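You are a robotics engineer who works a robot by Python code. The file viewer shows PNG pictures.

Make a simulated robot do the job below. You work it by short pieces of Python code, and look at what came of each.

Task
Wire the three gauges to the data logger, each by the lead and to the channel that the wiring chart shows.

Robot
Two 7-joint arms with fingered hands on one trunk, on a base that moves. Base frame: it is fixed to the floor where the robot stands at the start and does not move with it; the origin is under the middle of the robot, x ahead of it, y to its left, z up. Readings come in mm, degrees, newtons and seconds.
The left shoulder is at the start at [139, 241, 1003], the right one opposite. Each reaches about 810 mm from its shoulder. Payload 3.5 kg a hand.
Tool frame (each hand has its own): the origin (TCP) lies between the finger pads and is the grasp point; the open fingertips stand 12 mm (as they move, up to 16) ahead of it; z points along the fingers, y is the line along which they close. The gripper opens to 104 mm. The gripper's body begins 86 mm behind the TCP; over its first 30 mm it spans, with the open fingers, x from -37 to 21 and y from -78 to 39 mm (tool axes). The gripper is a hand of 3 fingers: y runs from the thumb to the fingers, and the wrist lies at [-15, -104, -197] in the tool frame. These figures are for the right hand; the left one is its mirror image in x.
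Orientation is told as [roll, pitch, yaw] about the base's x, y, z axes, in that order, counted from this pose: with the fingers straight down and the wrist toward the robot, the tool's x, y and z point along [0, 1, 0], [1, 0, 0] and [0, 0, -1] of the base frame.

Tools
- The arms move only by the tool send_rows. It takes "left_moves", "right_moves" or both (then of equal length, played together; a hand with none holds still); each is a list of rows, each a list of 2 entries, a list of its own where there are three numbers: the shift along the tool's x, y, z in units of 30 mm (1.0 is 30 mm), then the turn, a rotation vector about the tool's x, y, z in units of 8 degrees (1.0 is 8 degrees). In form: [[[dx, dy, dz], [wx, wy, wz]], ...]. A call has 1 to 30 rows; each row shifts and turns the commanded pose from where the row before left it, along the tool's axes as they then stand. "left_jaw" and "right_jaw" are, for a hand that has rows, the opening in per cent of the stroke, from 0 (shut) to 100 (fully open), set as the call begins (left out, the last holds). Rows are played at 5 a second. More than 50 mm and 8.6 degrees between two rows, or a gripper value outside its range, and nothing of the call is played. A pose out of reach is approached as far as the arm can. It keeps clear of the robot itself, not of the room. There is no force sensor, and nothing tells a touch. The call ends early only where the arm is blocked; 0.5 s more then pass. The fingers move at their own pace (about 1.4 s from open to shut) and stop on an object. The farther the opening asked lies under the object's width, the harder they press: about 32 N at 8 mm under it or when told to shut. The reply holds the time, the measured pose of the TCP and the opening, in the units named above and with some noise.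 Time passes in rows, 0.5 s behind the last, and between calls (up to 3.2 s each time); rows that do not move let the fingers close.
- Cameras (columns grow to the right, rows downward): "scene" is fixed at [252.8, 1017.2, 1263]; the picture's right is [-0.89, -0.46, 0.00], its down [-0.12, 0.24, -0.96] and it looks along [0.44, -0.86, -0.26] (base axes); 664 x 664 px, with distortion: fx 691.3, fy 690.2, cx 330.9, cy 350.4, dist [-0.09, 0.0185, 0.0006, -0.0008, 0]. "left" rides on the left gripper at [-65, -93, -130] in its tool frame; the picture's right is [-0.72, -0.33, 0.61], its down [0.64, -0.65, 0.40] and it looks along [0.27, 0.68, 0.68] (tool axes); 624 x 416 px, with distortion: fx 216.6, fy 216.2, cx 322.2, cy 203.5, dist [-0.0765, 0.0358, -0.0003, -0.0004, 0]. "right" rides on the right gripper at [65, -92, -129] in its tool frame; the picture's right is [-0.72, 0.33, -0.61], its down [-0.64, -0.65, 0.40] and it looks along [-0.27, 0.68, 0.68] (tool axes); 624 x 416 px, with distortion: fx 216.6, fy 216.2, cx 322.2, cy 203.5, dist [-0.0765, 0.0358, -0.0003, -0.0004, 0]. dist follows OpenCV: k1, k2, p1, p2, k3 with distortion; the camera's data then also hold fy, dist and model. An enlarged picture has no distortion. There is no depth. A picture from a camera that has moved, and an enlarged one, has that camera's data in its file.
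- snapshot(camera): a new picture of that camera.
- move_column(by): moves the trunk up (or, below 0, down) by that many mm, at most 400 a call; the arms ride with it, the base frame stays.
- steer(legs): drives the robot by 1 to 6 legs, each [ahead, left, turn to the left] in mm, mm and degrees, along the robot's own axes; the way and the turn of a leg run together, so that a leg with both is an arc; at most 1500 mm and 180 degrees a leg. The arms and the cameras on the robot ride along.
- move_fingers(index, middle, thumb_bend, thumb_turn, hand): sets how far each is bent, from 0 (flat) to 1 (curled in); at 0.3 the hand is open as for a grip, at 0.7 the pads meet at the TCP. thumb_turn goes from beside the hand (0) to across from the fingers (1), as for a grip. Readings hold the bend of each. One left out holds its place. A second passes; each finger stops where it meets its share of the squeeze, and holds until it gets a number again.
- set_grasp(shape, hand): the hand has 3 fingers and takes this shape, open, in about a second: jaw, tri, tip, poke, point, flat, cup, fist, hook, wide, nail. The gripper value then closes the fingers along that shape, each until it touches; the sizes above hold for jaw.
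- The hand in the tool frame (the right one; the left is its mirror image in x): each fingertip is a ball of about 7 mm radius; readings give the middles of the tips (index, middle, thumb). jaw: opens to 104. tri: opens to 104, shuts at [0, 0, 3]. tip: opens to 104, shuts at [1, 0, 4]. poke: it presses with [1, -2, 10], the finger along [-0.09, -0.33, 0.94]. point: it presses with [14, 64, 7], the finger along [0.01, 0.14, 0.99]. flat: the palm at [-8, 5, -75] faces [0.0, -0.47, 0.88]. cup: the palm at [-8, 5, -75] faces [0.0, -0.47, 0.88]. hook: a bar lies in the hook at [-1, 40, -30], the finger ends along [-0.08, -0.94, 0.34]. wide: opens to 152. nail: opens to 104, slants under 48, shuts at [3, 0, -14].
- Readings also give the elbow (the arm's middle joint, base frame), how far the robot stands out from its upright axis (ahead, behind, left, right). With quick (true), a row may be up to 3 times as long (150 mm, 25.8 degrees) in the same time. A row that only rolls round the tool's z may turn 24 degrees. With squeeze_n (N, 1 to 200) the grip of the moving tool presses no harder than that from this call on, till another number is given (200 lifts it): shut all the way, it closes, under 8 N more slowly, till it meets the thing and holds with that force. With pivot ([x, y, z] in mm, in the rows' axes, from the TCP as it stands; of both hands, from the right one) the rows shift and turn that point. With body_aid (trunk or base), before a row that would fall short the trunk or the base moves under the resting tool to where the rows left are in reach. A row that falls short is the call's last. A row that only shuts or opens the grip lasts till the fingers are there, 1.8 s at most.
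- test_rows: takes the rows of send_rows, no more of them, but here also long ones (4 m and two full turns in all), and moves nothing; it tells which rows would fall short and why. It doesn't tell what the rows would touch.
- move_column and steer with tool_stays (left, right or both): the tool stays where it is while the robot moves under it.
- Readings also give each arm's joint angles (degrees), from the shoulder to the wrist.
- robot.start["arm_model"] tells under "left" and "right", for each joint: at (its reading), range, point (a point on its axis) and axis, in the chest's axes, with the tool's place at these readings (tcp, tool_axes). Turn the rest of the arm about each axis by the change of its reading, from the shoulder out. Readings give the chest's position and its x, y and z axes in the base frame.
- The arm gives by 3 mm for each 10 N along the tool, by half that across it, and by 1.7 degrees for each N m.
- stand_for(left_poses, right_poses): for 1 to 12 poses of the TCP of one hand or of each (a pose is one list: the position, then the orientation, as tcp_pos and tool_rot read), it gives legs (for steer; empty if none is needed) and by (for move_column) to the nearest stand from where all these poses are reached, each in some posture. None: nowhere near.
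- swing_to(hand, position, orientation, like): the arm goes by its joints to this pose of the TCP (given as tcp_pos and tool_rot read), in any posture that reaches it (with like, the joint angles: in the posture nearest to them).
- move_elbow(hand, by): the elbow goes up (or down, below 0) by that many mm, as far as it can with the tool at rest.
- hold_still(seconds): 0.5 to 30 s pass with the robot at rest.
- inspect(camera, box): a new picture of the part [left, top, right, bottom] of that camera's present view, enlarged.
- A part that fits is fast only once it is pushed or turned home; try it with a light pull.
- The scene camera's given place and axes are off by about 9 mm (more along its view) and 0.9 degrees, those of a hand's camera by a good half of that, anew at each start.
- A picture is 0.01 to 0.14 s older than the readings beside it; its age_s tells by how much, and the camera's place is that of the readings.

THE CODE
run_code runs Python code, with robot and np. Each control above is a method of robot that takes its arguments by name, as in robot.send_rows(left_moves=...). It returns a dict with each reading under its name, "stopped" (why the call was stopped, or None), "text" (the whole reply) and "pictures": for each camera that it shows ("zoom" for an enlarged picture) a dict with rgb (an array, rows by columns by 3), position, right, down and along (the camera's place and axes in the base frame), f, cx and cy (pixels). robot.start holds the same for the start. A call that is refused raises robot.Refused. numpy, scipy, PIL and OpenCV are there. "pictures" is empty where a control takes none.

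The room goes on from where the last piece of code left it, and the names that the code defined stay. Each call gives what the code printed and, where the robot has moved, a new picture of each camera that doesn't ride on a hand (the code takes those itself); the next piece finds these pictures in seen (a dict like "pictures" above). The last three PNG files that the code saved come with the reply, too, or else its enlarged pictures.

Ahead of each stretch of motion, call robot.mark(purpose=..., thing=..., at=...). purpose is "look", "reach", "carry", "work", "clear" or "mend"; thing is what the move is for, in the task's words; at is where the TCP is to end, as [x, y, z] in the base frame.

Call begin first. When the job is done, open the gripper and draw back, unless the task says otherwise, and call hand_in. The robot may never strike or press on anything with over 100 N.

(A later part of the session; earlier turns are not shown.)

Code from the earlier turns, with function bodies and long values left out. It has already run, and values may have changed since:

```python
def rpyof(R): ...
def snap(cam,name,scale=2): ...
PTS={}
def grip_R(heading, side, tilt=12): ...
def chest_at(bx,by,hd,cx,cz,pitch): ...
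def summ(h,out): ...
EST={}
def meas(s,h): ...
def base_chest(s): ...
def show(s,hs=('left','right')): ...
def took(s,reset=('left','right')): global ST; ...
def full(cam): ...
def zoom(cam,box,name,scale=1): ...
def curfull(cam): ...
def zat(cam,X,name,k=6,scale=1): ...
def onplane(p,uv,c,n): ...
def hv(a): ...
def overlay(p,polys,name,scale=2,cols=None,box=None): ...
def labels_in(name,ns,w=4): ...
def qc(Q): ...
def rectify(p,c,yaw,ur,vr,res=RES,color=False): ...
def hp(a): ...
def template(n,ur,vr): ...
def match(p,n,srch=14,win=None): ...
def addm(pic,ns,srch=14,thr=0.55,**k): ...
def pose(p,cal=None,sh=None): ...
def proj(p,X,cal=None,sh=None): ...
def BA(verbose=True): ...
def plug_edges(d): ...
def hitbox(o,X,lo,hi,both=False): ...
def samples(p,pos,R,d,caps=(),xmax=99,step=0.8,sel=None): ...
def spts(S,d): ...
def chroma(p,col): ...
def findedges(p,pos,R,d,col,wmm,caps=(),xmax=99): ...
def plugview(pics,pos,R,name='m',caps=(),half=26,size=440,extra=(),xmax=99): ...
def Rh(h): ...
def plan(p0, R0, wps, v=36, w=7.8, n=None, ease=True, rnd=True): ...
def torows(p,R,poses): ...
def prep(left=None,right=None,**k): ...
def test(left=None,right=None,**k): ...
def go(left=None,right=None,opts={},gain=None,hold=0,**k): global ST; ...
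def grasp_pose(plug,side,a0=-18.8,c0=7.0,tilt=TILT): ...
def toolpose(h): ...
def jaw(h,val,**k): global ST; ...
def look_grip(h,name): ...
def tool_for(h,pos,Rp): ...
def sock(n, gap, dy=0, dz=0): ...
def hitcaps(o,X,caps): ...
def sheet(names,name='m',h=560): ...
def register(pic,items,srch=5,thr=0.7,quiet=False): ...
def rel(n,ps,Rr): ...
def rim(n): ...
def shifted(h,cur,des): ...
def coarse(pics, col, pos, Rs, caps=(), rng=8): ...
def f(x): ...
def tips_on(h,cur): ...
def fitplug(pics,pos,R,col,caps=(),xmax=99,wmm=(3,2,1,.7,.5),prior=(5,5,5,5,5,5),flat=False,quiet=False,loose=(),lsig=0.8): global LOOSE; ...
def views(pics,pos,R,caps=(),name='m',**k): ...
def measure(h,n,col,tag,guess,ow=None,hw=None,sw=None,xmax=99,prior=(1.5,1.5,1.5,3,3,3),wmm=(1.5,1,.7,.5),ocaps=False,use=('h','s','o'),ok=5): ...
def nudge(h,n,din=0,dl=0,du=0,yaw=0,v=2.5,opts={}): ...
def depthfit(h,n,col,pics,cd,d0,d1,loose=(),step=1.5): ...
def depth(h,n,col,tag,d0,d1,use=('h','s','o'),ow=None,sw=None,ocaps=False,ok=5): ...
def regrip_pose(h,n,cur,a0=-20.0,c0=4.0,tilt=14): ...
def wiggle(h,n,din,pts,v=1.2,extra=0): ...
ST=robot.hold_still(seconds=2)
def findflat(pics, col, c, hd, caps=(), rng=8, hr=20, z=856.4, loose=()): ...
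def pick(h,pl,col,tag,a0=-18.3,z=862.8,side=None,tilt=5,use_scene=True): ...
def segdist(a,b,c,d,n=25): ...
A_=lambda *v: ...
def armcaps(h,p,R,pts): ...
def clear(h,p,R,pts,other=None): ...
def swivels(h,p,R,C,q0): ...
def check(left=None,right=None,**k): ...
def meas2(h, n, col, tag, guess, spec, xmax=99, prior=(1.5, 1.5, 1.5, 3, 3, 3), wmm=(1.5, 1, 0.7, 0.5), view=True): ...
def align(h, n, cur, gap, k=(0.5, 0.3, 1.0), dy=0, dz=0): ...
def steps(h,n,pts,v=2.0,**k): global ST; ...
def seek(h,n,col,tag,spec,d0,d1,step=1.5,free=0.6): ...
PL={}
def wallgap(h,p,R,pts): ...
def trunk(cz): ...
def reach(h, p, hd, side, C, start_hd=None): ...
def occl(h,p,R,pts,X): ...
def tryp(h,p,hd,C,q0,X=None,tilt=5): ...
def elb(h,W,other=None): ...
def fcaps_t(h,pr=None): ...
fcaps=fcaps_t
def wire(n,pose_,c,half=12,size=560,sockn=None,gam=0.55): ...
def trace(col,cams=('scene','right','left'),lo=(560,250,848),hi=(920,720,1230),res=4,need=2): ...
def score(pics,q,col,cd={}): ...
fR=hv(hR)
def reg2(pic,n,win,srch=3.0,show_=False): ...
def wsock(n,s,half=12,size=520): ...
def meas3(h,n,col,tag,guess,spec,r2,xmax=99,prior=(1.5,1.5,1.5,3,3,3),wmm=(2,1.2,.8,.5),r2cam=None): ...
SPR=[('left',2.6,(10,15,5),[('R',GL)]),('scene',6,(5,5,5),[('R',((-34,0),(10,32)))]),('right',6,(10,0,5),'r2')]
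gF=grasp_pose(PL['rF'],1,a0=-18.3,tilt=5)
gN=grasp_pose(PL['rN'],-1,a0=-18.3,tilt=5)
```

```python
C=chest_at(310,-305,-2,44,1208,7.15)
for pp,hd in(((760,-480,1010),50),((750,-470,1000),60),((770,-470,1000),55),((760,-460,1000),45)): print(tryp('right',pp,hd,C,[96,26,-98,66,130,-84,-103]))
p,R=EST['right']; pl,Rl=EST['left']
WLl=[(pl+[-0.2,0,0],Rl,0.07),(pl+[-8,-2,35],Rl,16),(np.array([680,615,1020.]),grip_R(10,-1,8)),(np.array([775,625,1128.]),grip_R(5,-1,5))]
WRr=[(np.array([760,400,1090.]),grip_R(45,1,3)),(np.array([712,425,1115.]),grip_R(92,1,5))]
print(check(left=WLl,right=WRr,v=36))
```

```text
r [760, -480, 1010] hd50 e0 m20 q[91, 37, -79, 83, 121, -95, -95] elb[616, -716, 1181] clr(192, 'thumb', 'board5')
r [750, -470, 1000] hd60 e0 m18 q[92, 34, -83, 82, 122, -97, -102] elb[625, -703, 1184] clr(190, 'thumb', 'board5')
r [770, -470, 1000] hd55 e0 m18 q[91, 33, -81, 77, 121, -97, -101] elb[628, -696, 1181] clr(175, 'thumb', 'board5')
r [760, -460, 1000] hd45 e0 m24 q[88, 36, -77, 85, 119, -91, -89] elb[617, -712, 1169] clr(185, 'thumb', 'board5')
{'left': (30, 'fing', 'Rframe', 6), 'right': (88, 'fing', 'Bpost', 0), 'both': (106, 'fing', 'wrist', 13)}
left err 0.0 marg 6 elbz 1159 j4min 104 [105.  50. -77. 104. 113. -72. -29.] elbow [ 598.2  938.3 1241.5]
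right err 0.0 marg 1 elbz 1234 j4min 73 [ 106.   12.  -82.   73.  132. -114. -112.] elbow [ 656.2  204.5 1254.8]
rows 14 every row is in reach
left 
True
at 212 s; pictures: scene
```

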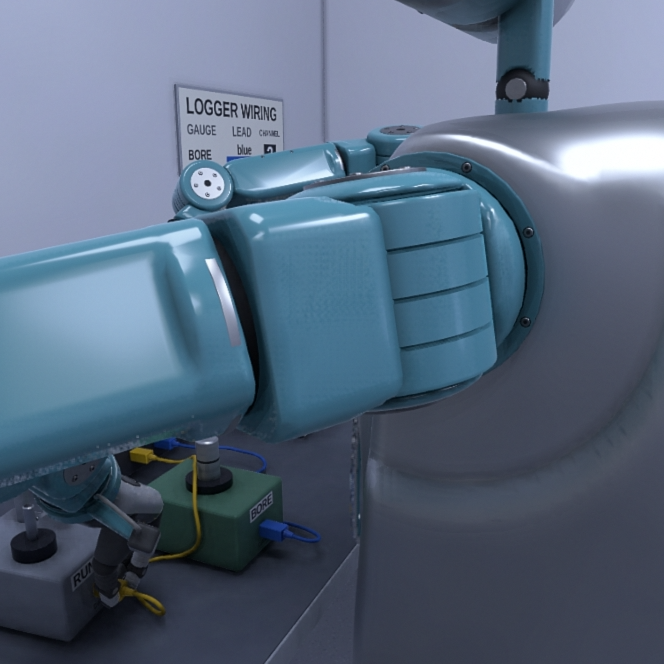

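```python
for bx,by,bh in((310,-290,-2),(335,-270,-2),(320,-260,-8),(310,-240,-12)):
    C=chest_at(bx,by,bh,44,1208,7.15); print(bx,by,bh)
    print(tryp('right',gF[0],98.7,C,[88,0,-105,48,118,-100,-148]))
    print(tryp('right',(765,-470,990),65,C,[96,26,-98,66,130,-84,-103]))
    print(tryp('left',gN[0],4,C,[90,20,-90,70,100,-60,40]))
```

```text
310 -290 -2
r [714, -369, 864] hd98 e0 m16 q[82, 11, -95, 71, 110, -99, -132] elb[655, -574, 1126] clr(133, 'cam', 'board5')
r [765, -470, 990] hd65 e0 m14 q[93, 32, -86, 76, 122, -101, -112] elb[630, -678, 1186] clr(171, 'thumb', 'board5')
l [862, -420, 864] hd4 e0 m17 q[74, -6, -74, 45, 82, -54, -45] elb[656, -119, 1095] clr(32, 'fing', 'board5')
335 -270 -2
r [714, -369, 864] hd98 e0 m19 q[82, 18, -96, 82, 110, -96, -128] elb[673, -586, 1126] clr(133, 'cam', 'board5')
r [765, -470, 990] hd65 e0 m16 q[92, 39, -86, 84, 123, -99, -110] elb[637, -687, 1187] clr(171, 'thumb', 'board5')
l [862, -420, 864] hd4 e0 m18 q[73, -5, -77, 52, 79, -53, -37] elb[680, -97, 1091] clr(32, 'fing', 'board5')
320 -260 -8
r [714, -369, 864] hd98 e0 m15 q[83, 8, -97, 68, 109, -100, -136] elb[638, -559, 1129] clr(133, 'cam', 'board5')
r [765, -470, 990] hd65 e0 m11 q[94, 26, -88, 70, 122, -104, -117] elb[615, -653, 1190] clr(171, 'thumb', 'board5')
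l [862, -420, 864] hd4 e0 m24 q[73, 1, -75, 56, 77, -53, -34] elb[690, -90, 1088] clr(32, 'fing', 'board5')
310 -240 -12
r [714, -369, 864] hd98 e0 m12 q[83, 2, -97, 60, 108, -103, -143] elb[612, -533, 1130] clr(133, 'cam', 'board5')
r [765, -470, 990] hd65 e0 m7 q[95, 18, -89, 57, 121, -108, -125] elb[597, -615, 1193] clr(171, 'thumb', 'board5')
l [862, -420, 864] hd4 e0 m26 q[73, 3, -74, 54, 77, -52, -32] elb[694, -87, 1090] clr(32, 'fing', 'board5')
at 212 s; pictures: none, as the robot has not moved
```

```python
robot.mark(purpose='clear',thing='yellow plug at the RUNOUT gauge',at=[775,625,1128])
WLl=[(pl+[-0.2,0,0],Rl,0.07),(pl+[-8,-2,35],Rl,16),(np.array([674,615,1040.]),grip_R(10,-1,8)),(np.array([775,625,1128.]),grip_R(8,-1,5))]
WRr=[(np.array([760,405,1090.]),grip_R(35,1,3)),(np.array([722,410,1115.]),grip_R(72,1,5))]
if check(left=WLl,right=WRr,v=36):
    r=go(left=WLl,right=WRr,v=36,opts=dict(left_jaw=29,right_jaw=31))
    SPf=[('scene',6,(0,0,5),[('R',((-34,34),(10,32)))]),('right',6,(10,0,5),[])]
    zat('scene',PTS['R']-12*fR,'fin_R',6,0); zat('right',PTS['C2']+[-20,0,0],'fin_C2',4,0); zat('left',PTS['R']-12*fR,'fin_Rl',4,0)
    sheet(['fin_R','fin_C2','fin_Rl'],'m',480)
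```

```text
{'left': (31, 'fing', 'Rframe', 6), 'right': (89, 'fing', 'Bpost', 0), 'both': (122, 'fing', 'fing', 9)}
left err 0.0 marg 5 elbz 1159 j4min 105 [105.  51. -78. 105. 111. -71. -25.] elbow [ 596.2  940.4 1242.1]
right err 0.0 marg 8 elbz 1233 j4min 78 [ 103.   19.  -78.   78.  131. -107.  -96.] elbow [ 649.5  166.2 1241.3]
rows 14 every row is in reach
left 
left meas-cmd [-0.8 -1.2  0.6] [-0.3  0.  -0.1]
right meas-cmd [ 2.  -1.6  0. ] [-0.  -0.2 -0.1]
t 215.4 stopped None base [308.6, 492.9, -2.1] chest [351.4, 492.3, 1207.9] out [581.0, 240.0, 523.0, 381.0]
left [774.2, 623.8, 1128.6] [5.0, -0.3, -81.9] w 28.7 q [115.3, 51.6, -90.5, 105.6, 116.6, -64.4, -27.9] elb [587.2, 946.2, 1272.2] tips [[-5.6, 22.5, 3.9], [10.8, 22.3, 3.9], [1.0, -22.7, 3.6]]
right [724.0, 408.4, 1115.0] [-5.2, 0.0, 162.1] w 30.8 q [110.5, 20.2, -90.1, 77.2, 138.8, -101.5, -102.1] elb [645.6, 164.5, 1272.2] tips [[6.4, 23.0, 3.8], [-11.4, 23.4, 3.8], [-1.1, -24.8, 2.9]]
["left joints allow a turn about the tool's z of: [140.0, -210.0]", "right joints allow a turn about the tool's z of: [290.0, -80.0]"]
at 215 s; pictures: scene, m.png
```

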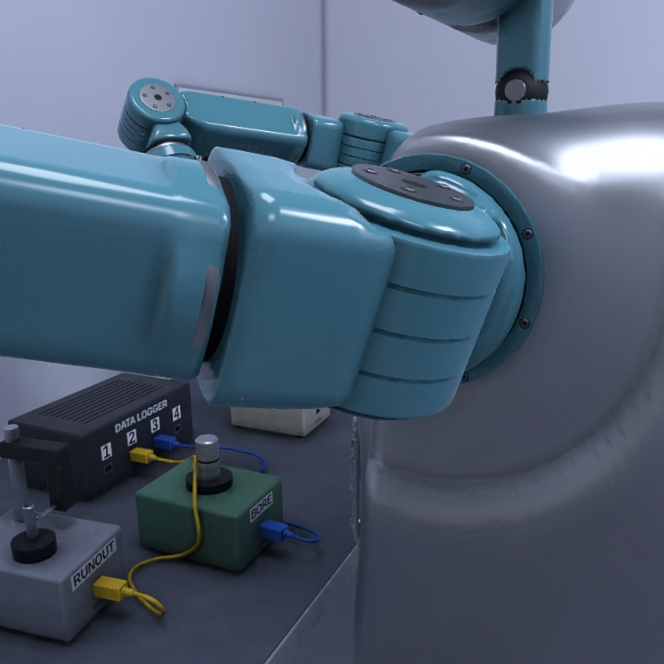

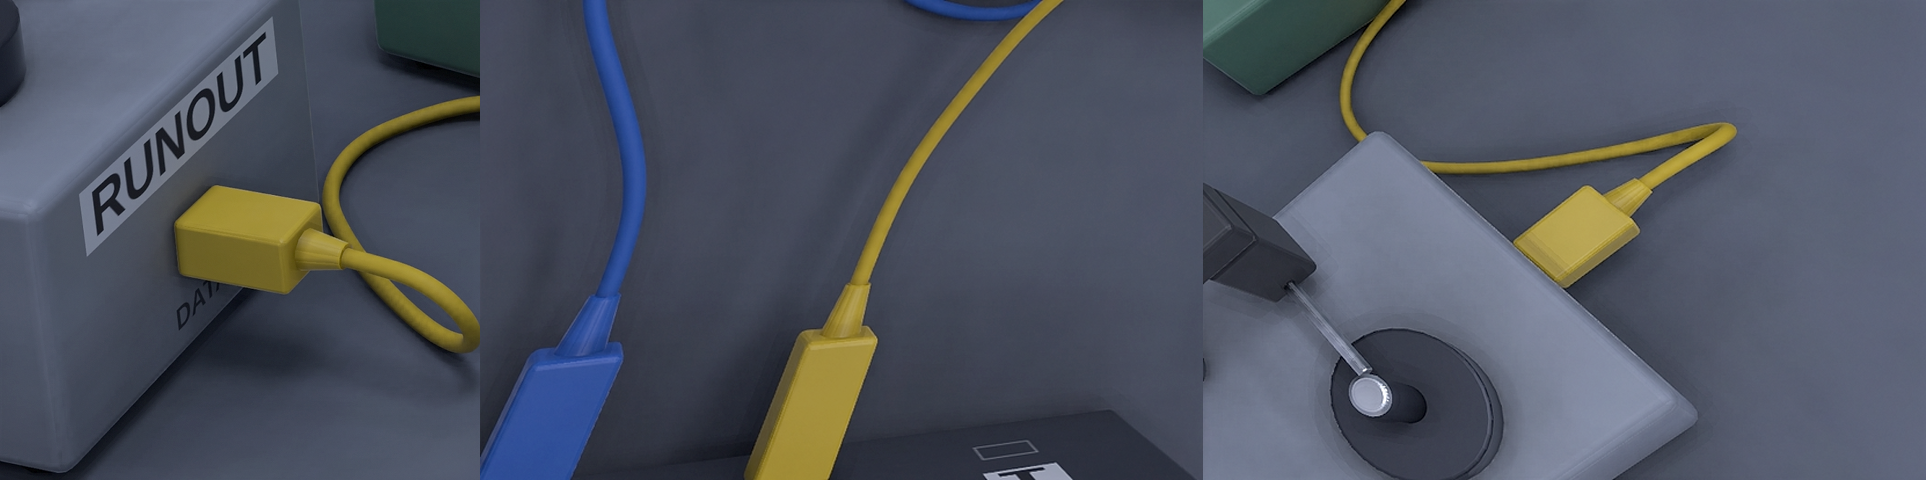

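```python
robot.mark(purpose='reach',thing='red lead: plug for the WIDTH gauge',at=[714,-369,863])
r=took(robot.steer(legs=[[76,-742,-5.7]])); show(r)
c=snap('right','now_r',0); l=snap('left','now_l',0); sheet(['now_r','now_l'],'now',600)
cF=PL['rF'][0]-14*hv(98.7); zat('scene',cF,'rF_s',12,0); zat('right',cF,'rF_r',6,0); zat('left',cF,'rF_l',6,0); sheet(['rF_s','rF_r','rF_l'],'m',480)
```

```text
t 219.8 stopped None base [319.6, -256.9, -7.6] chest [362.4, -263.7, 1208.0] out [581.0, 240.0, 523.0, 382.0]
left [797.1, -173.2, 1128.6] [5.2, -0.1, -87.4] w 28.7 q [115.3, 51.7, -90.5, 105.7, 116.4, -64.3, -27.9] elb [639.3, 164.7, 1269.3] tips [[-5.6, 22.5, 3.9], [10.8, 22.3, 3.9], [1.0, -22.7, 3.6]]
right [725.2, -381.4, 1115.5] [-5.2, -0.1, 156.4] w 30.8 q [110.5, 20.2, -90.1, 77.2, 138.9, -101.6, -102.0] elb [620.6, -619.0, 1275.0] tips [[6.4, 23.0, 3.8], [-11.4, 23.4, 3.8], [-1.1, -24.8, 2.9]]
at 220 s; pictures: scene, now.png, m.png
```

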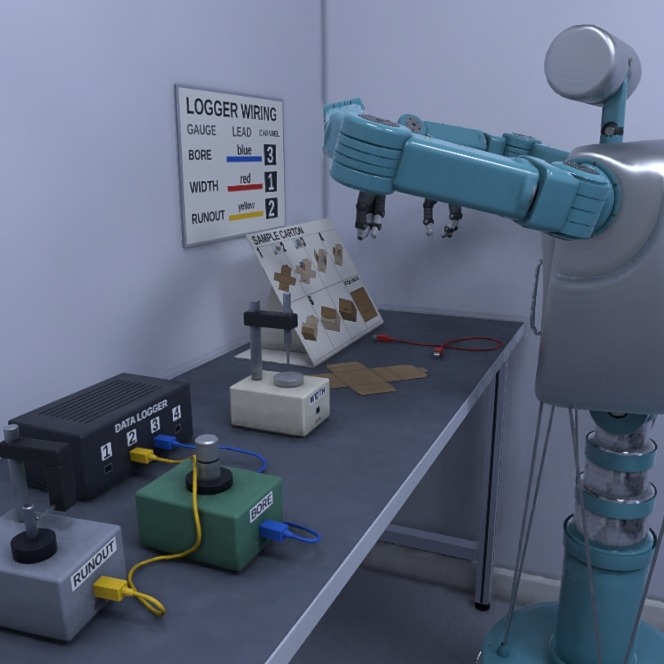

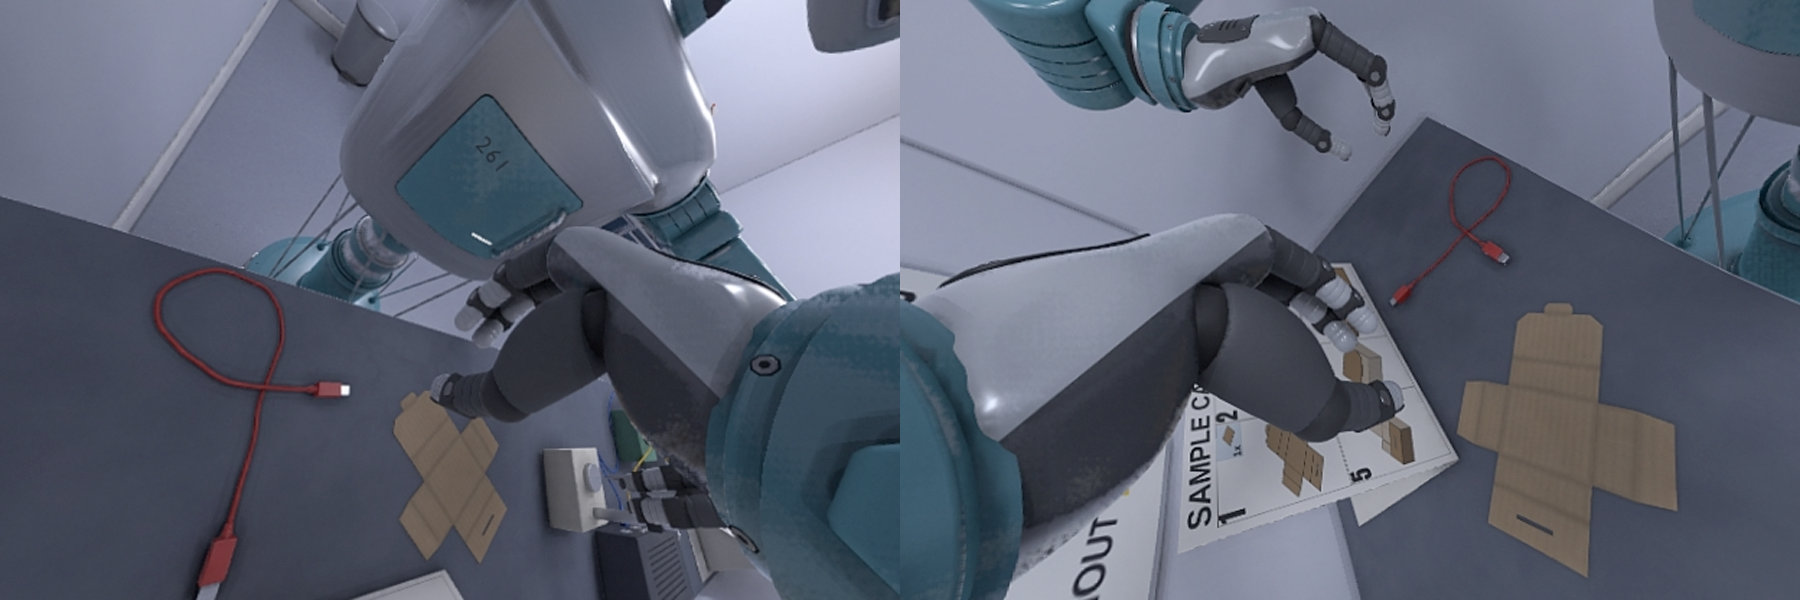

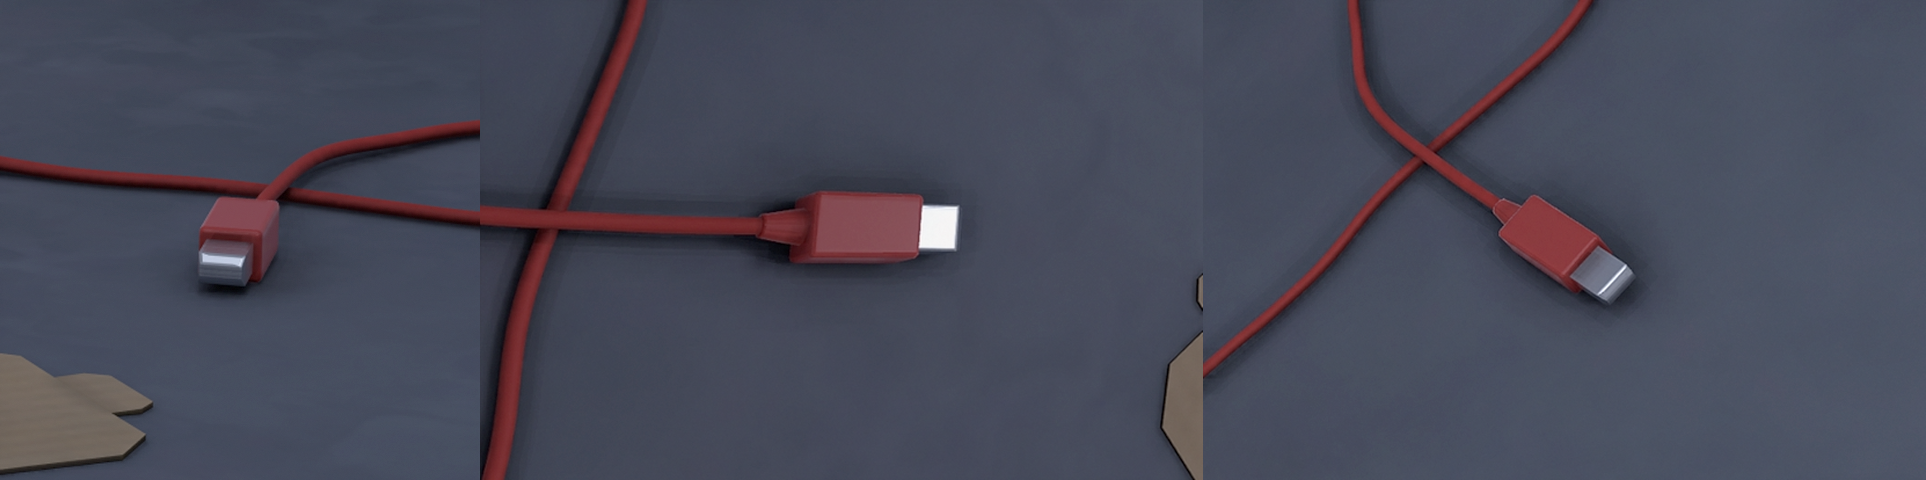

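```python
rF=findflat(['rF_s','rF_r','rF_l'],'red',cF,98.7,rng=4,hr=8,z=857.1,loose=['rF_r','rF_l'])
cN=PL['rN'][0]-14*hv(3); zat('scene',cN,'rN_s',12,0); zat('right',cN,'rN_r',6,0); zat('left',cN,'rN_l',6,0)
rN=findflat(['rN_s','rN_r','rN_l'],'red',cN,3,rng=5,hr=10,z=857.1,loose=['rN_r','rN_l'])
PL['rF']=rF; PL['rN']=rN
gp,gR=grasp_pose(rF,1,a0=-18.3,tilt=5); hF=np.r_[gp[:2],885.]
WRr=[(hF+[2,-3,90],grip_R(92,1,5)),(hF,gR,22)]
if check(right=WRr):
    r=go(right=WRr)
    caps=fcaps('right'); cF=rF[0]-14*hv(98.7)
    zat('right',cF,'rF_r',5,0); zat('scene',cF,'rF_s',12,0)
    rF2=findflat(['rF_r','rF_s'],'red',cF,98.7,caps=caps,rng=4,hr=6,z=857.1,loose=['rF_r'])
    views(['rF_r','rF_s'],*rF2,caps,name='m',half=40); tips_on('right',rF2)
```

```text
plug [711.36, -353.58, 857.28] roll,pitch,head [-0.85, 0.36, 99.3] n [166, 124, 151] med 0.121 sd [1.07, 0.16, 0.32, 0.43, 0.35, 0.11] loose [-3.16, 4.1, -4.58, 0.29, -0.28, -2.47]
plug [880.2, -419.07, 856.8] roll,pitch,head [-0.85, 0.21, 3.26] n [162, 149, 172] med 0.035 sd [0.23, 0.61, 0.17, 0.24, 0.11, 0.11] loose [-1.88, 0.08, 0.95, 0.74, -0.13, 0.06]
{'right': (142, 'cam', 'board5', 9), 'both': (97, 'fing', 'fore', 6)}
right err 0.0 marg 11 elbz 1147 j4min 71 [  87.    9.  -98.   71.  113. -101. -136.] elbow [ 640.9 -564.2 1146.7]
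rows 10 every row is in reach
right 
right meas-cmd [1.5 0.6 1.3] [ 0.1 -0.2 -0.3]
t 222.2 stopped None base [319.6, -257.1, -7.6] chest [362.3, -263.5, 1208.5] out [570.0, 240.0, 524.0, 328.0]
right [715.8, -371.0, 886.3] [-5.2, 0.1, -170.4] w 30.8 q [88.8, 8.8, -101.3, 70.5, 115.2, -98.9, -137.5] elb [642.0, -561.6, 1156.0] tips [[6.4, 23.0, 3.8], [-11.4, 23.4, 3.8], [-1.1, -24.8, 2.9]]
["right joints allow a turn about the tool's z of: [110.0, -50.0]"]
plug [710.85, -350.49, 857.06] roll,pitch,head [0.27, 2.23, 99.29] n [71, 163] med 0.038 sd [0.8, 0.12, 0.23, 0.51, 0.19, 0.13] loose [-0.69, -0.29, 0.61]
tips in plug frame [[-28.0, 21.7, 23.4], [-10.3, 22.2, 25.7], [-20.4, -26.1, 25.6]]
in hand [-18.2   1.4  30.8] [-179.7   -7.4 -179.7]
at 222 s; pictures: scene, m.png
```

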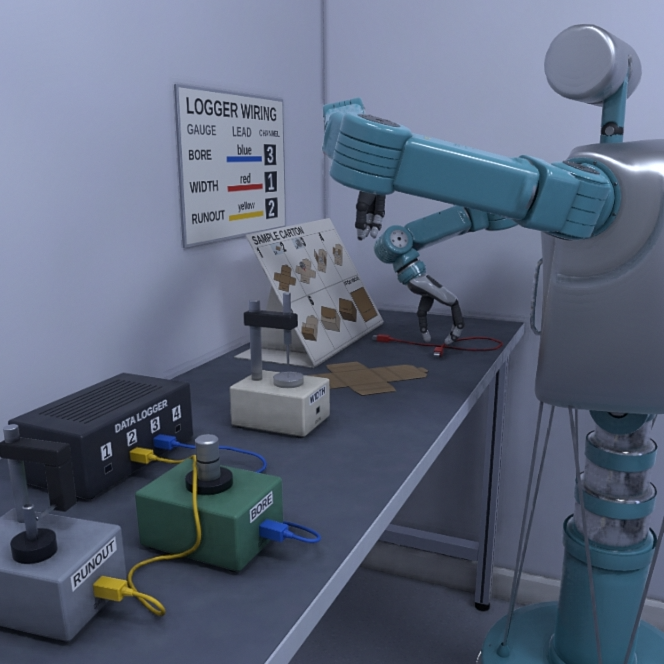

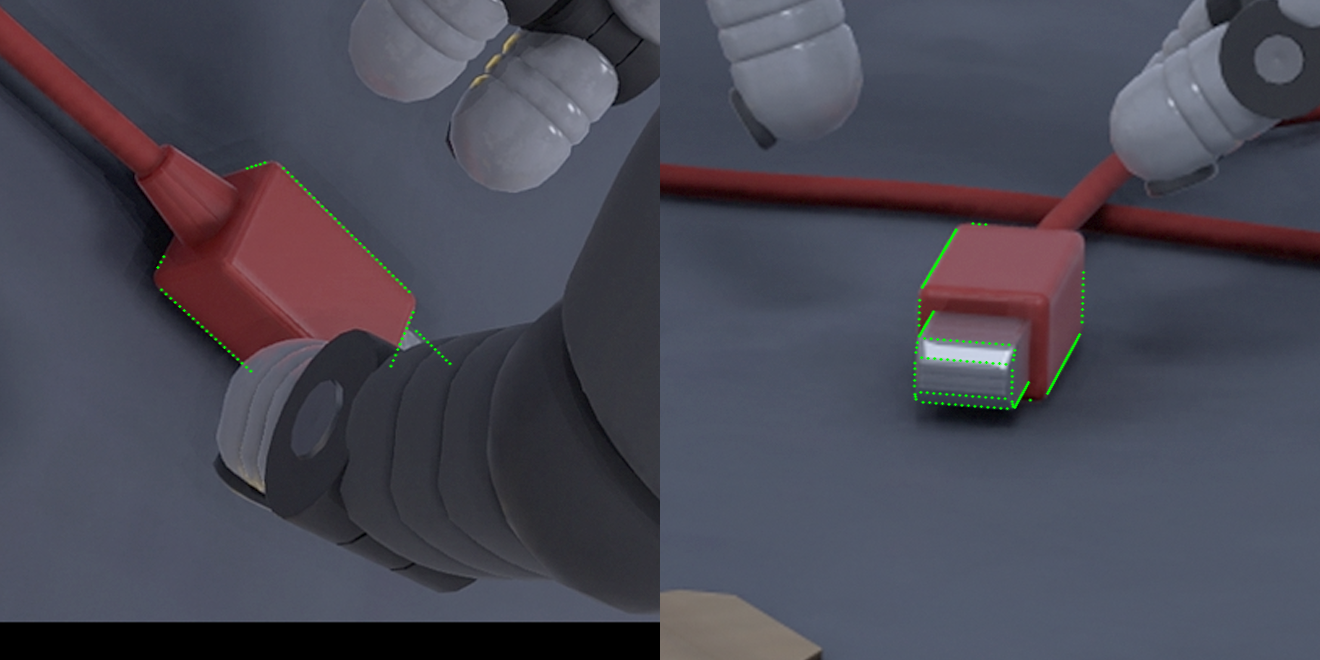

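```python
PL['rF']=(np.array([710.2,-350.5,857.1]),Rh(99.3))
cur=pick('right',PL['rF'],'red','pF')
gpN,gRN=grasp_pose(PL['rN'],-1,a0=-18.3,tilt=5); hN=np.r_[gpN[:2],885.]
p,R=EST['right']
WRr=[(p+[1,-2,24],R,18),(np.array([735,-410,935.]),grip_R(85,1,5)),(np.array([757,-478,985.]),grip_R(58,1,5))]
WLl=[(np.array([825,-270,1075.]),grip_R(3,-1,5),22),(hN+[-4,25,70],gRN),(hN,gRN,20)]
print(elb('right',WRr)); print(check(left=WLl,right=WRr))
```

```text
right meas-cmd [-0.9 -1.7 -0.5] [ 0.1 -0.2 -0.3]
t 223.4 stopped None base [319.6, -257.1, -7.6] chest [362.2, -263.5, 1208.5] out [566.0, 240.0, 524.0, 325.0]
right [711.9, -370.3, 862.3] [-5.2, 0.1, -170.4] w 30.8 q [86.1, 8.1, -102.0, 69.3, 113.2, -97.3, -138.2] elb [638.9, -557.8, 1143.7] tips [[6.4, 23.0, 3.8], [-11.4, 23.4, 3.8], [-1.1, -24.8, 2.9]]
["right joints allow a turn about the tool's z of: [110.0, -50.0]"]
t 224.7 stopped None base [319.6, -257.1, -7.6] chest [362.3, -263.5, 1208.5] out [565.0, 240.0, 524.0, 326.0]
right [711.8, -370.5, 861.9] [-5.2, 0.1, -170.5] w 15.0 q [86.1, 8.2, -102.0, 69.3, 113.2, -97.2, -138.2] elb [637.6, -556.0, 1140.8] tips [[5.4, 12.4, 2.5], [-10.4, 13.0, 3.1], [0.0, -12.8, 2.2]]
["right joints allow a turn about the tool's z of: [110.0, -50.0]"]
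[0.67, 0.66, 0.64, 1.0]
plug [709.28, -351.8, 857.1] roll,pitch,head [-2.54, 2.45, 100.95] n [43, 143] med 0.063 sd [0.81, 0.13, 0.23, 0.6, 0.24, 0.22] loose [-0.35, -0.38, 1.66]
tips in plug frame [[-22.8, 12.9, 2.1], [-7.1, 13.1, 3.6], [-18.1, -12.4, 2.0]]
in hand [-17.3  -0.    7.1] [177.7  -7.6 178.5]
([-559, -566, -585, -604, -623, -640, -656, -668, -672], [16, 14, 14, 14, 14, 15, 15, 16, 16])
{'left': (43, 'fing', 'board5', 15), 'right': (134, 'cam', 'board5', 0), 'both': (3, 'palm', 'wrist', 9)}
left err 0.0 marg 25 elbz 1123 j4min 56 [ 81.   2. -86.  56.  89. -48. -33.] elbow [ 699.7  -85.8 1122.6]
right err 0.0 marg 14 elbz 1142 j4min 69 [  93.   32.  -87.   75.  123.  -99. -112.] elbow [ 600.9 -672.9 1187.5]
rows 16 every row is in reach
left 
True
at 225 s; pictures: scene, m.png
```

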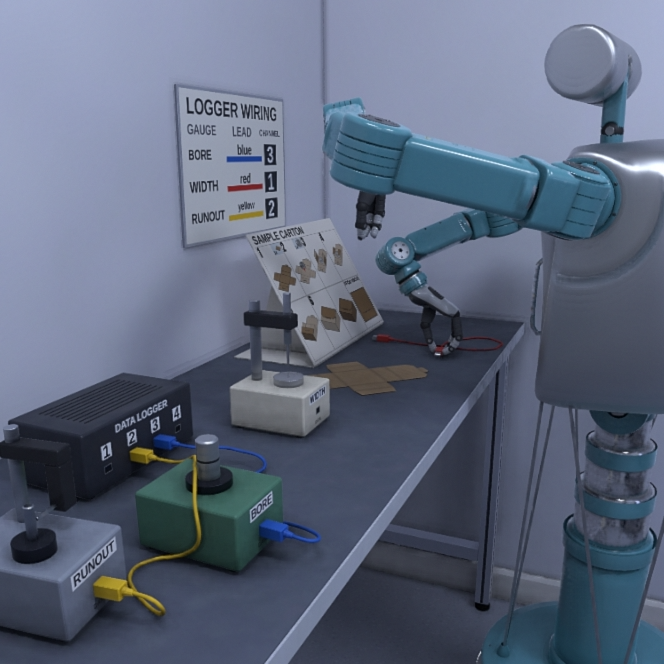

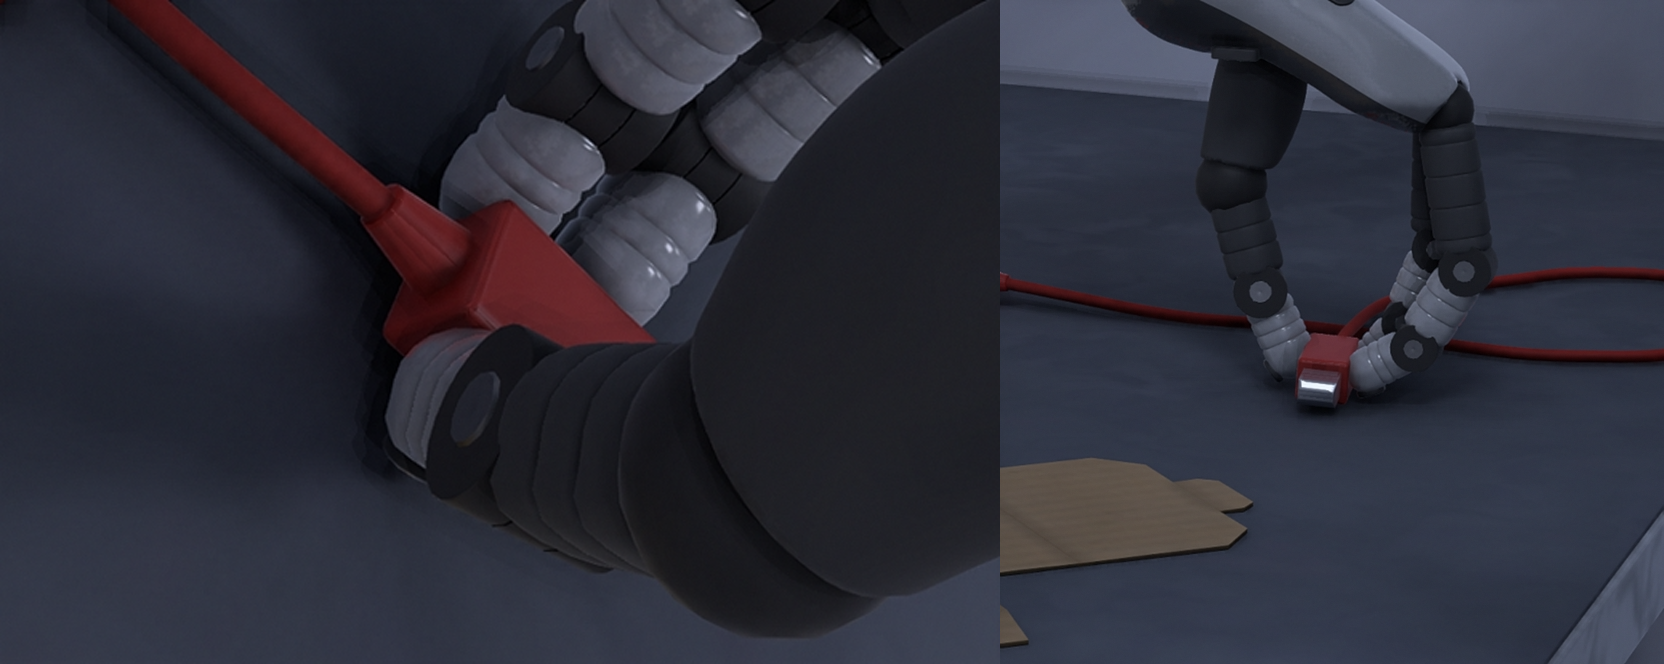

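```python
e_=np.array([757,-478,985.]); Re=grip_R(58,1,5)
WRr=[(p+[1,-2,24],R,18),(np.array([735,-410,935.]),grip_R(85,1,5)),(e_,Re),(e_+[0,0,0.7],Re,0.1)]
WLl=[(np.array([815,-235,1090.]),grip_R(3,-1,5),13),(hN+[-4,25,70],gRN),(hN,gRN,20)]
ok=check(left=WLl,right=WRr); print(ok)
```

```text
{'left': (43, 'fing', 'board5', 16), 'right': (136, 'cam', 'board5', 0), 'both': (53, 'palm', 'thumb', 15)}
left err 0.0 marg 25 elbz 1122 j4min 56 [ 81.   2. -86.  56.  89. -49. -33.] elbow [ 699.5  -85.8 1122. ]
right err 0.0 marg 14 elbz 1144 j4min 70 [  92.   31.  -86.   75.  122. -100. -111.] elbow [ 600.8 -672.7 1184.9]
rows 17 every row is in reach
left 
True
at 225 s; pictures: scene
```

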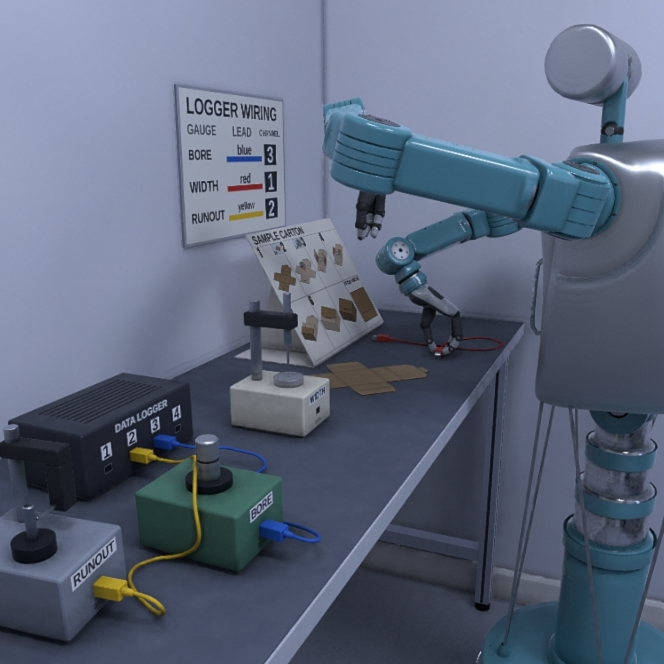

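```python
robot.mark(purpose='reach',thing='red lead: plug for channel 1',at=[862,-420,863])
r=go(left=WLl,right=WRr,opts=dict(left_jaw=31))
caps=fcaps('left'); cN=PL['rN'][0]-14*hv(3.3)
zat('left',cN,'rN_l',5,0); zat('scene',cN,'rN_s',12,0)
a=zat('scene',np.array([760,-430,910.]),'now_s',4.5,0); c=snap('right','now_r',0); sheet(['now_s','now_r'],'now',660)
rN=findflat(['rN_l','rN_s'],'red',cN,3.3,caps=caps,rng=7,hr=15,z=857.1,loose=['rN_l'])
views(['rN_l','rN_s'],*rN,caps,name='m',half=40); tips_on('left',rN)
```

```text
left meas-cmd [-1.6  0.9  2.3] [-0.3  0.1  0. ]
right meas-cmd [-0.5  0.9 -1.7] [-0.   0.3 -0.1]
t 228.6 stopped None base [319.6, -257.1, -7.6] chest [362.5, -263.5, 1207.9] out [620.0, 240.0, 297.0, 442.0]
left [860.3, -419.2, 887.3] [5.1, -0.3, -86.8] w 31.0 q [87.5, 1.8, -99.1, 56.2, 102.5, -41.6, -33.6] elb [706.7, -84.0, 1150.4] tips [[-5.6, 22.5, 3.9], [10.4, 23.1, 4.0], [0.1, -24.2, 2.9]]
right [756.5, -477.1, 984.0] [-4.7, 0.0, 148.1] w 13.7 q [97.9, 31.4, -95.8, 74.7, 127.8, -95.6, -113.9] elb [597.9, -672.5, 1206.0] tips [[5.6, 13.4, 4.0], [-10.5, 12.3, 3.0], [0.7, -14.9, 3.0]]
["left joints allow a turn about the tool's z of: [20.0, -10.0]", "right joints allow a turn about the tool's z of: [100.0, -80.0]"]
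plug [880.4, -419.58, 856.67] roll,pitch,head [-0.72, 0.18, 3.08] n [79, 162] med 0.034 sd [0.26, 0.8, 0.22, 0.3, 0.14, 0.24] loose [-0.13, -0.21, 1.77]
tips in plug frame [[-24.2, -21.8, 26.1], [-8.2, -22.4, 27.5], [-18.7, 24.9, 27.9]]
in hand [16.1  0.9 32.3] [179.6  -5.3   0.1]
at 229 s; pictures: scene, now.png, m.png
```

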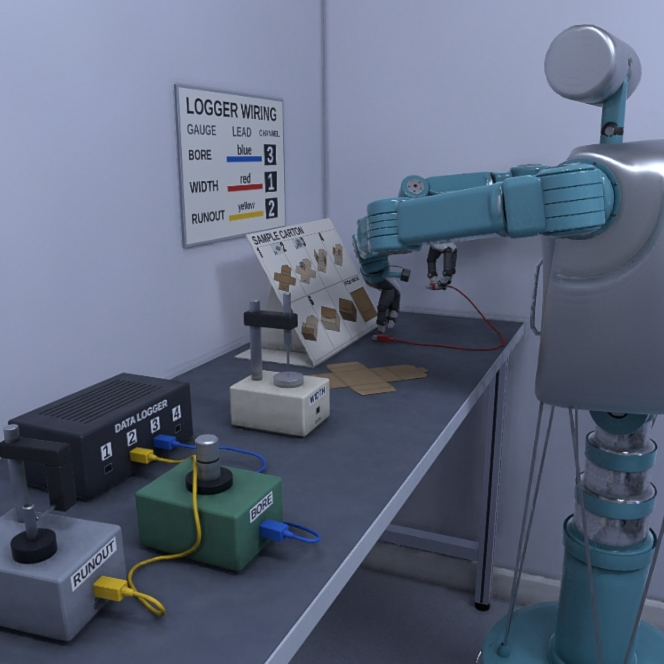

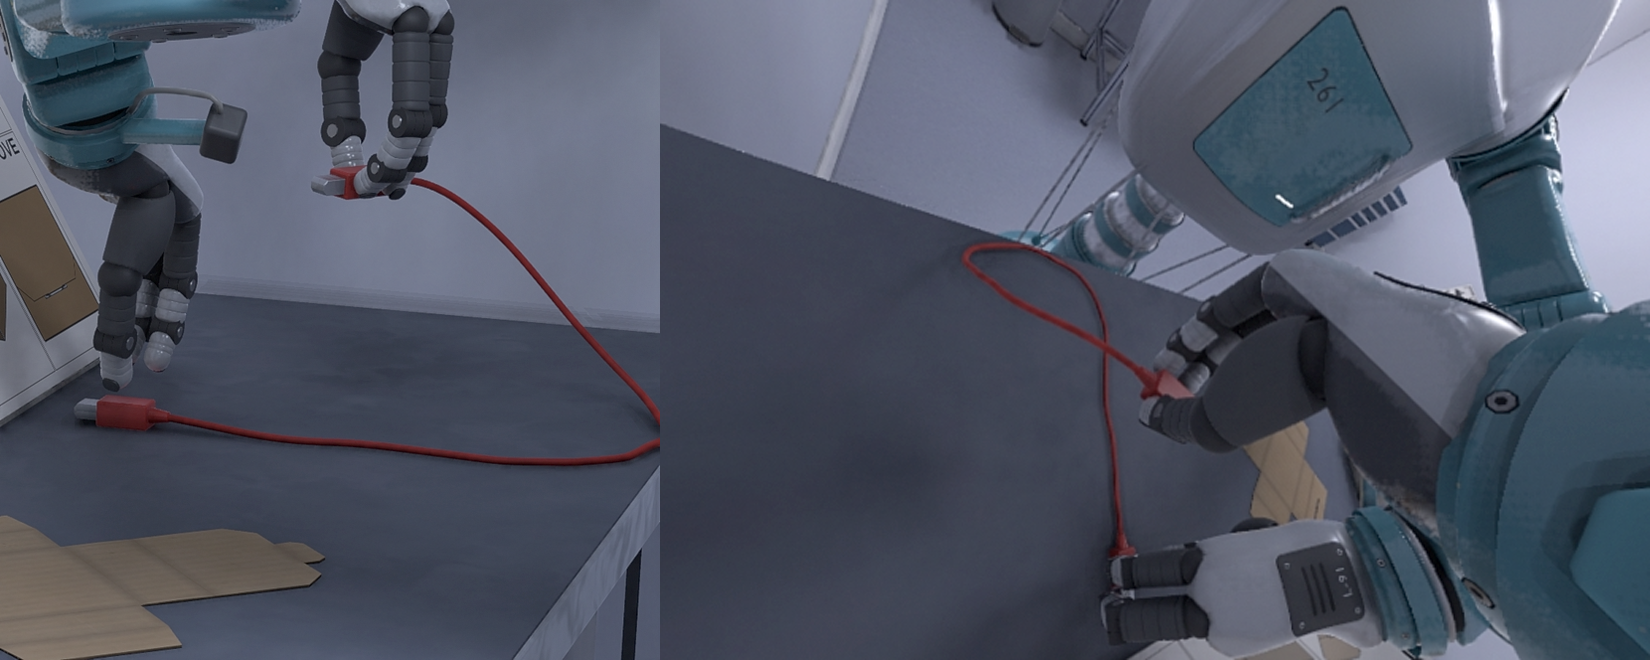

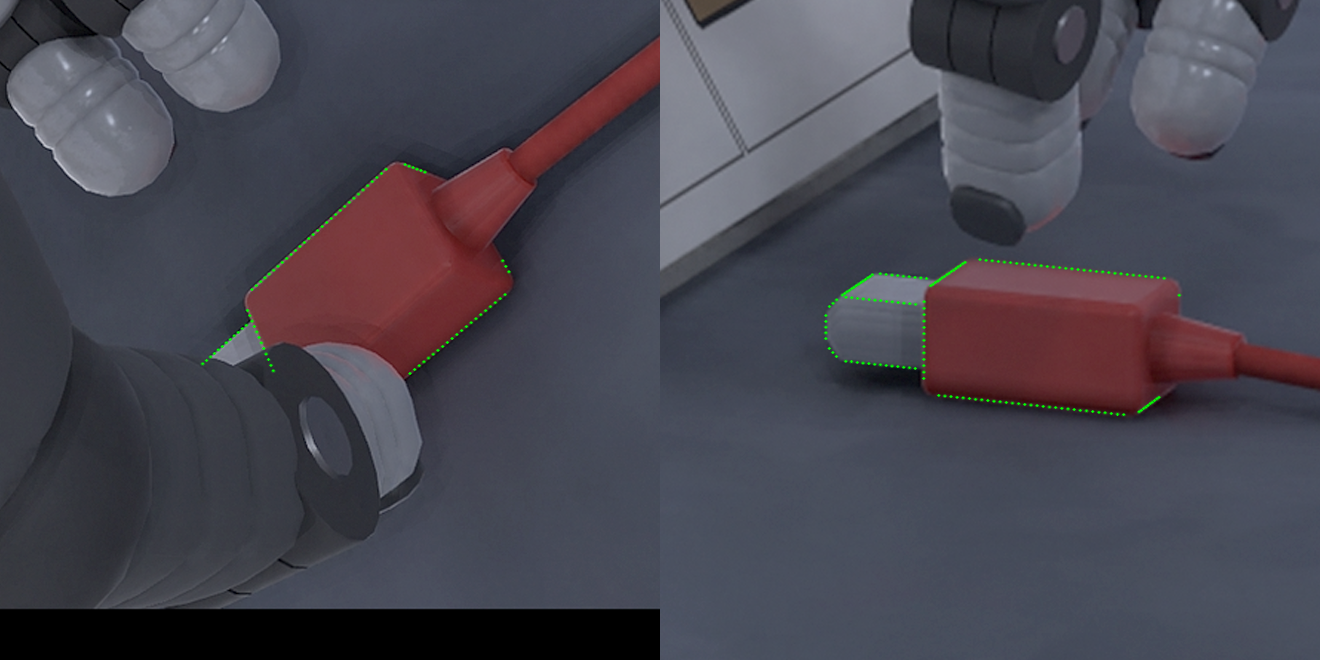

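```python
PL['rN']=(np.array([880.4,-419.8,857.1]),Rh(3.2))
cur=pick('left',PL['rN'],'red','pN',z=863.0)
```

```text
left meas-cmd [ 0.3 -0.1  1.1] [-0.4  0.1 -0. ]
t 230.0 stopped None base [319.6, -257.1, -7.6] chest [362.2, -263.5, 1208.0] out [620.0, 240.0, 295.0, 442.0]
left [862.5, -421.3, 864.1] [5.1, -0.4, -86.8] w 31.1 q [84.0, -0.1, -98.3, 51.8, 102.3, -40.7, -37.2] elb [702.6, -94.5, 1133.7] tips [[-7.1, 22.6, 3.8], [10.4, 23.1, 4.0], [0.1, -24.2, 2.9]]
["left joints allow a turn about the tool's z of: [20.0, -10.0]"]
t 230.8 stopped None base [319.6, -257.1, -7.6] chest [362.3, -263.4, 1207.9] out [620.0, 240.0, 295.0, 442.0]
left [862.5, -421.5, 862.8] [5.1, -0.3, -86.8] w 18.9 q [84.0, -0.2, -98.4, 51.7, 102.2, -40.8, -37.2] elb [702.6, -94.5, 1133.7] tips [[-6.3, 14.7, 3.2], [10.3, 15.7, 4.0], [0.4, -18.1, 2.8]]
["left joints allow a turn about the tool's z of: [20.0, -10.0]"]
[0.65, 0.63, 0.62, 1.0]
plug [880.07, -418.7, 856.91] roll,pitch,head [-0.17, 0.28, 3.05] n [55, 117] med 0.031 sd [0.33, 0.89, 0.25, 0.37, 0.16, 0.36] loose [-0.72, -0.35, 1.73]
tips in plug frame [[-23.5, -16.5, 2.5], [-6.9, -17.5, 3.3], [-17.0, 16.3, 3.5]]
in hand [16.9 -1.8  7.9] [-179.9   -5.4    0.2]
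at 231 s; pictures: scene, m.png
```

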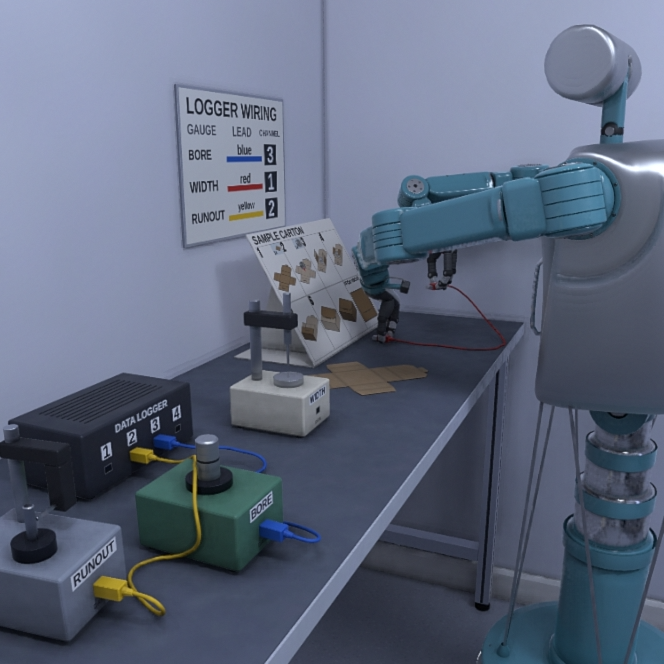

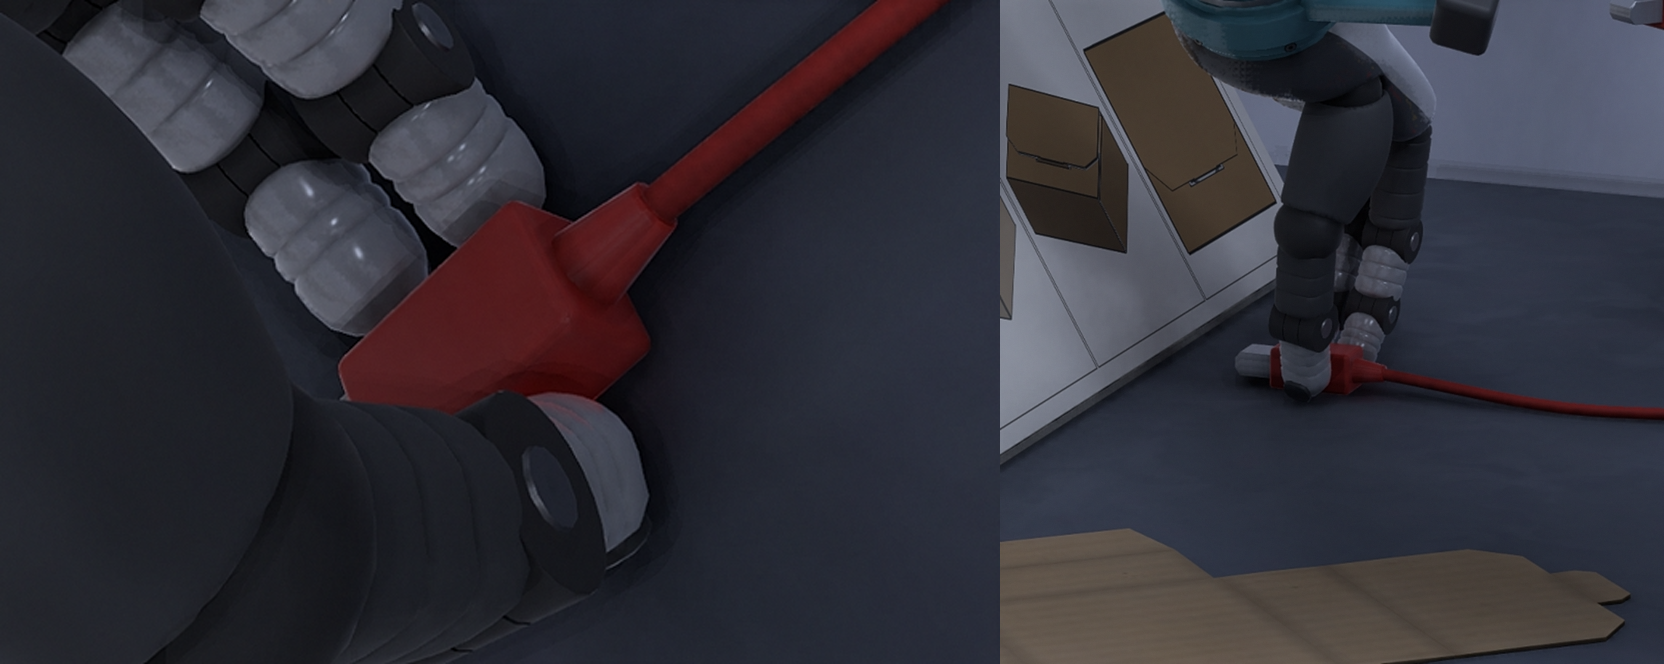

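```python
steps('left','C1',[(0,0,0.3)]*3)
print(ST['left_bend']); look_grip('left','pN')
cur=fitplug(['pN_h','pN_s'],*PL['rN'],'red',caps=fcaps('left'),wmm=(2,1.2,.8,.5),prior=(1,1.5,.3,1,1,3),loose=['pN_h']); tips_on('left',cur)
```

```text
left meas-cmd [ 0.2 -0.5 -0.6]
t 231.9 stopped None base [319.6, -257.1, -7.6] chest [362.4, -263.5, 1207.9] out [620.0, 240.0, 295.0, 442.0]
left [862.4, -421.7, 862.7] [5.1, -0.3, -86.8] w 12.9 q [84.0, -0.1, -98.4, 51.7, 102.2, -40.8, -37.2] elb [702.6, -94.5, 1133.7] tips [[-6.8, 12.2, 4.3], [10.9, 13.3, 3.6], [-0.2, -14.4, 1.8]]
["left joints allow a turn about the tool's z of: [20.0, -10.0]"]
[0.67, 0.66, 0.64, 1.0]
plug [880.05, -420.39, 857.44] roll,pitch,head [1.91, -0.73, 2.14] n [47, 123] med 0.047 sd [0.31, 0.83, 0.23, 0.39, 0.16, 0.42] loose [-0.63, -0.09, 1.16]
tips in plug frame [[-23.6, -12.8, 1.7], [-6.0, -13.5, 3.8], [-17.7, 14.0, 3.7]]
in hand [16.9 -0.2  7.4] [-177.9   -4.4    1.1]
at 232 s; pictures: scene, m.png
```

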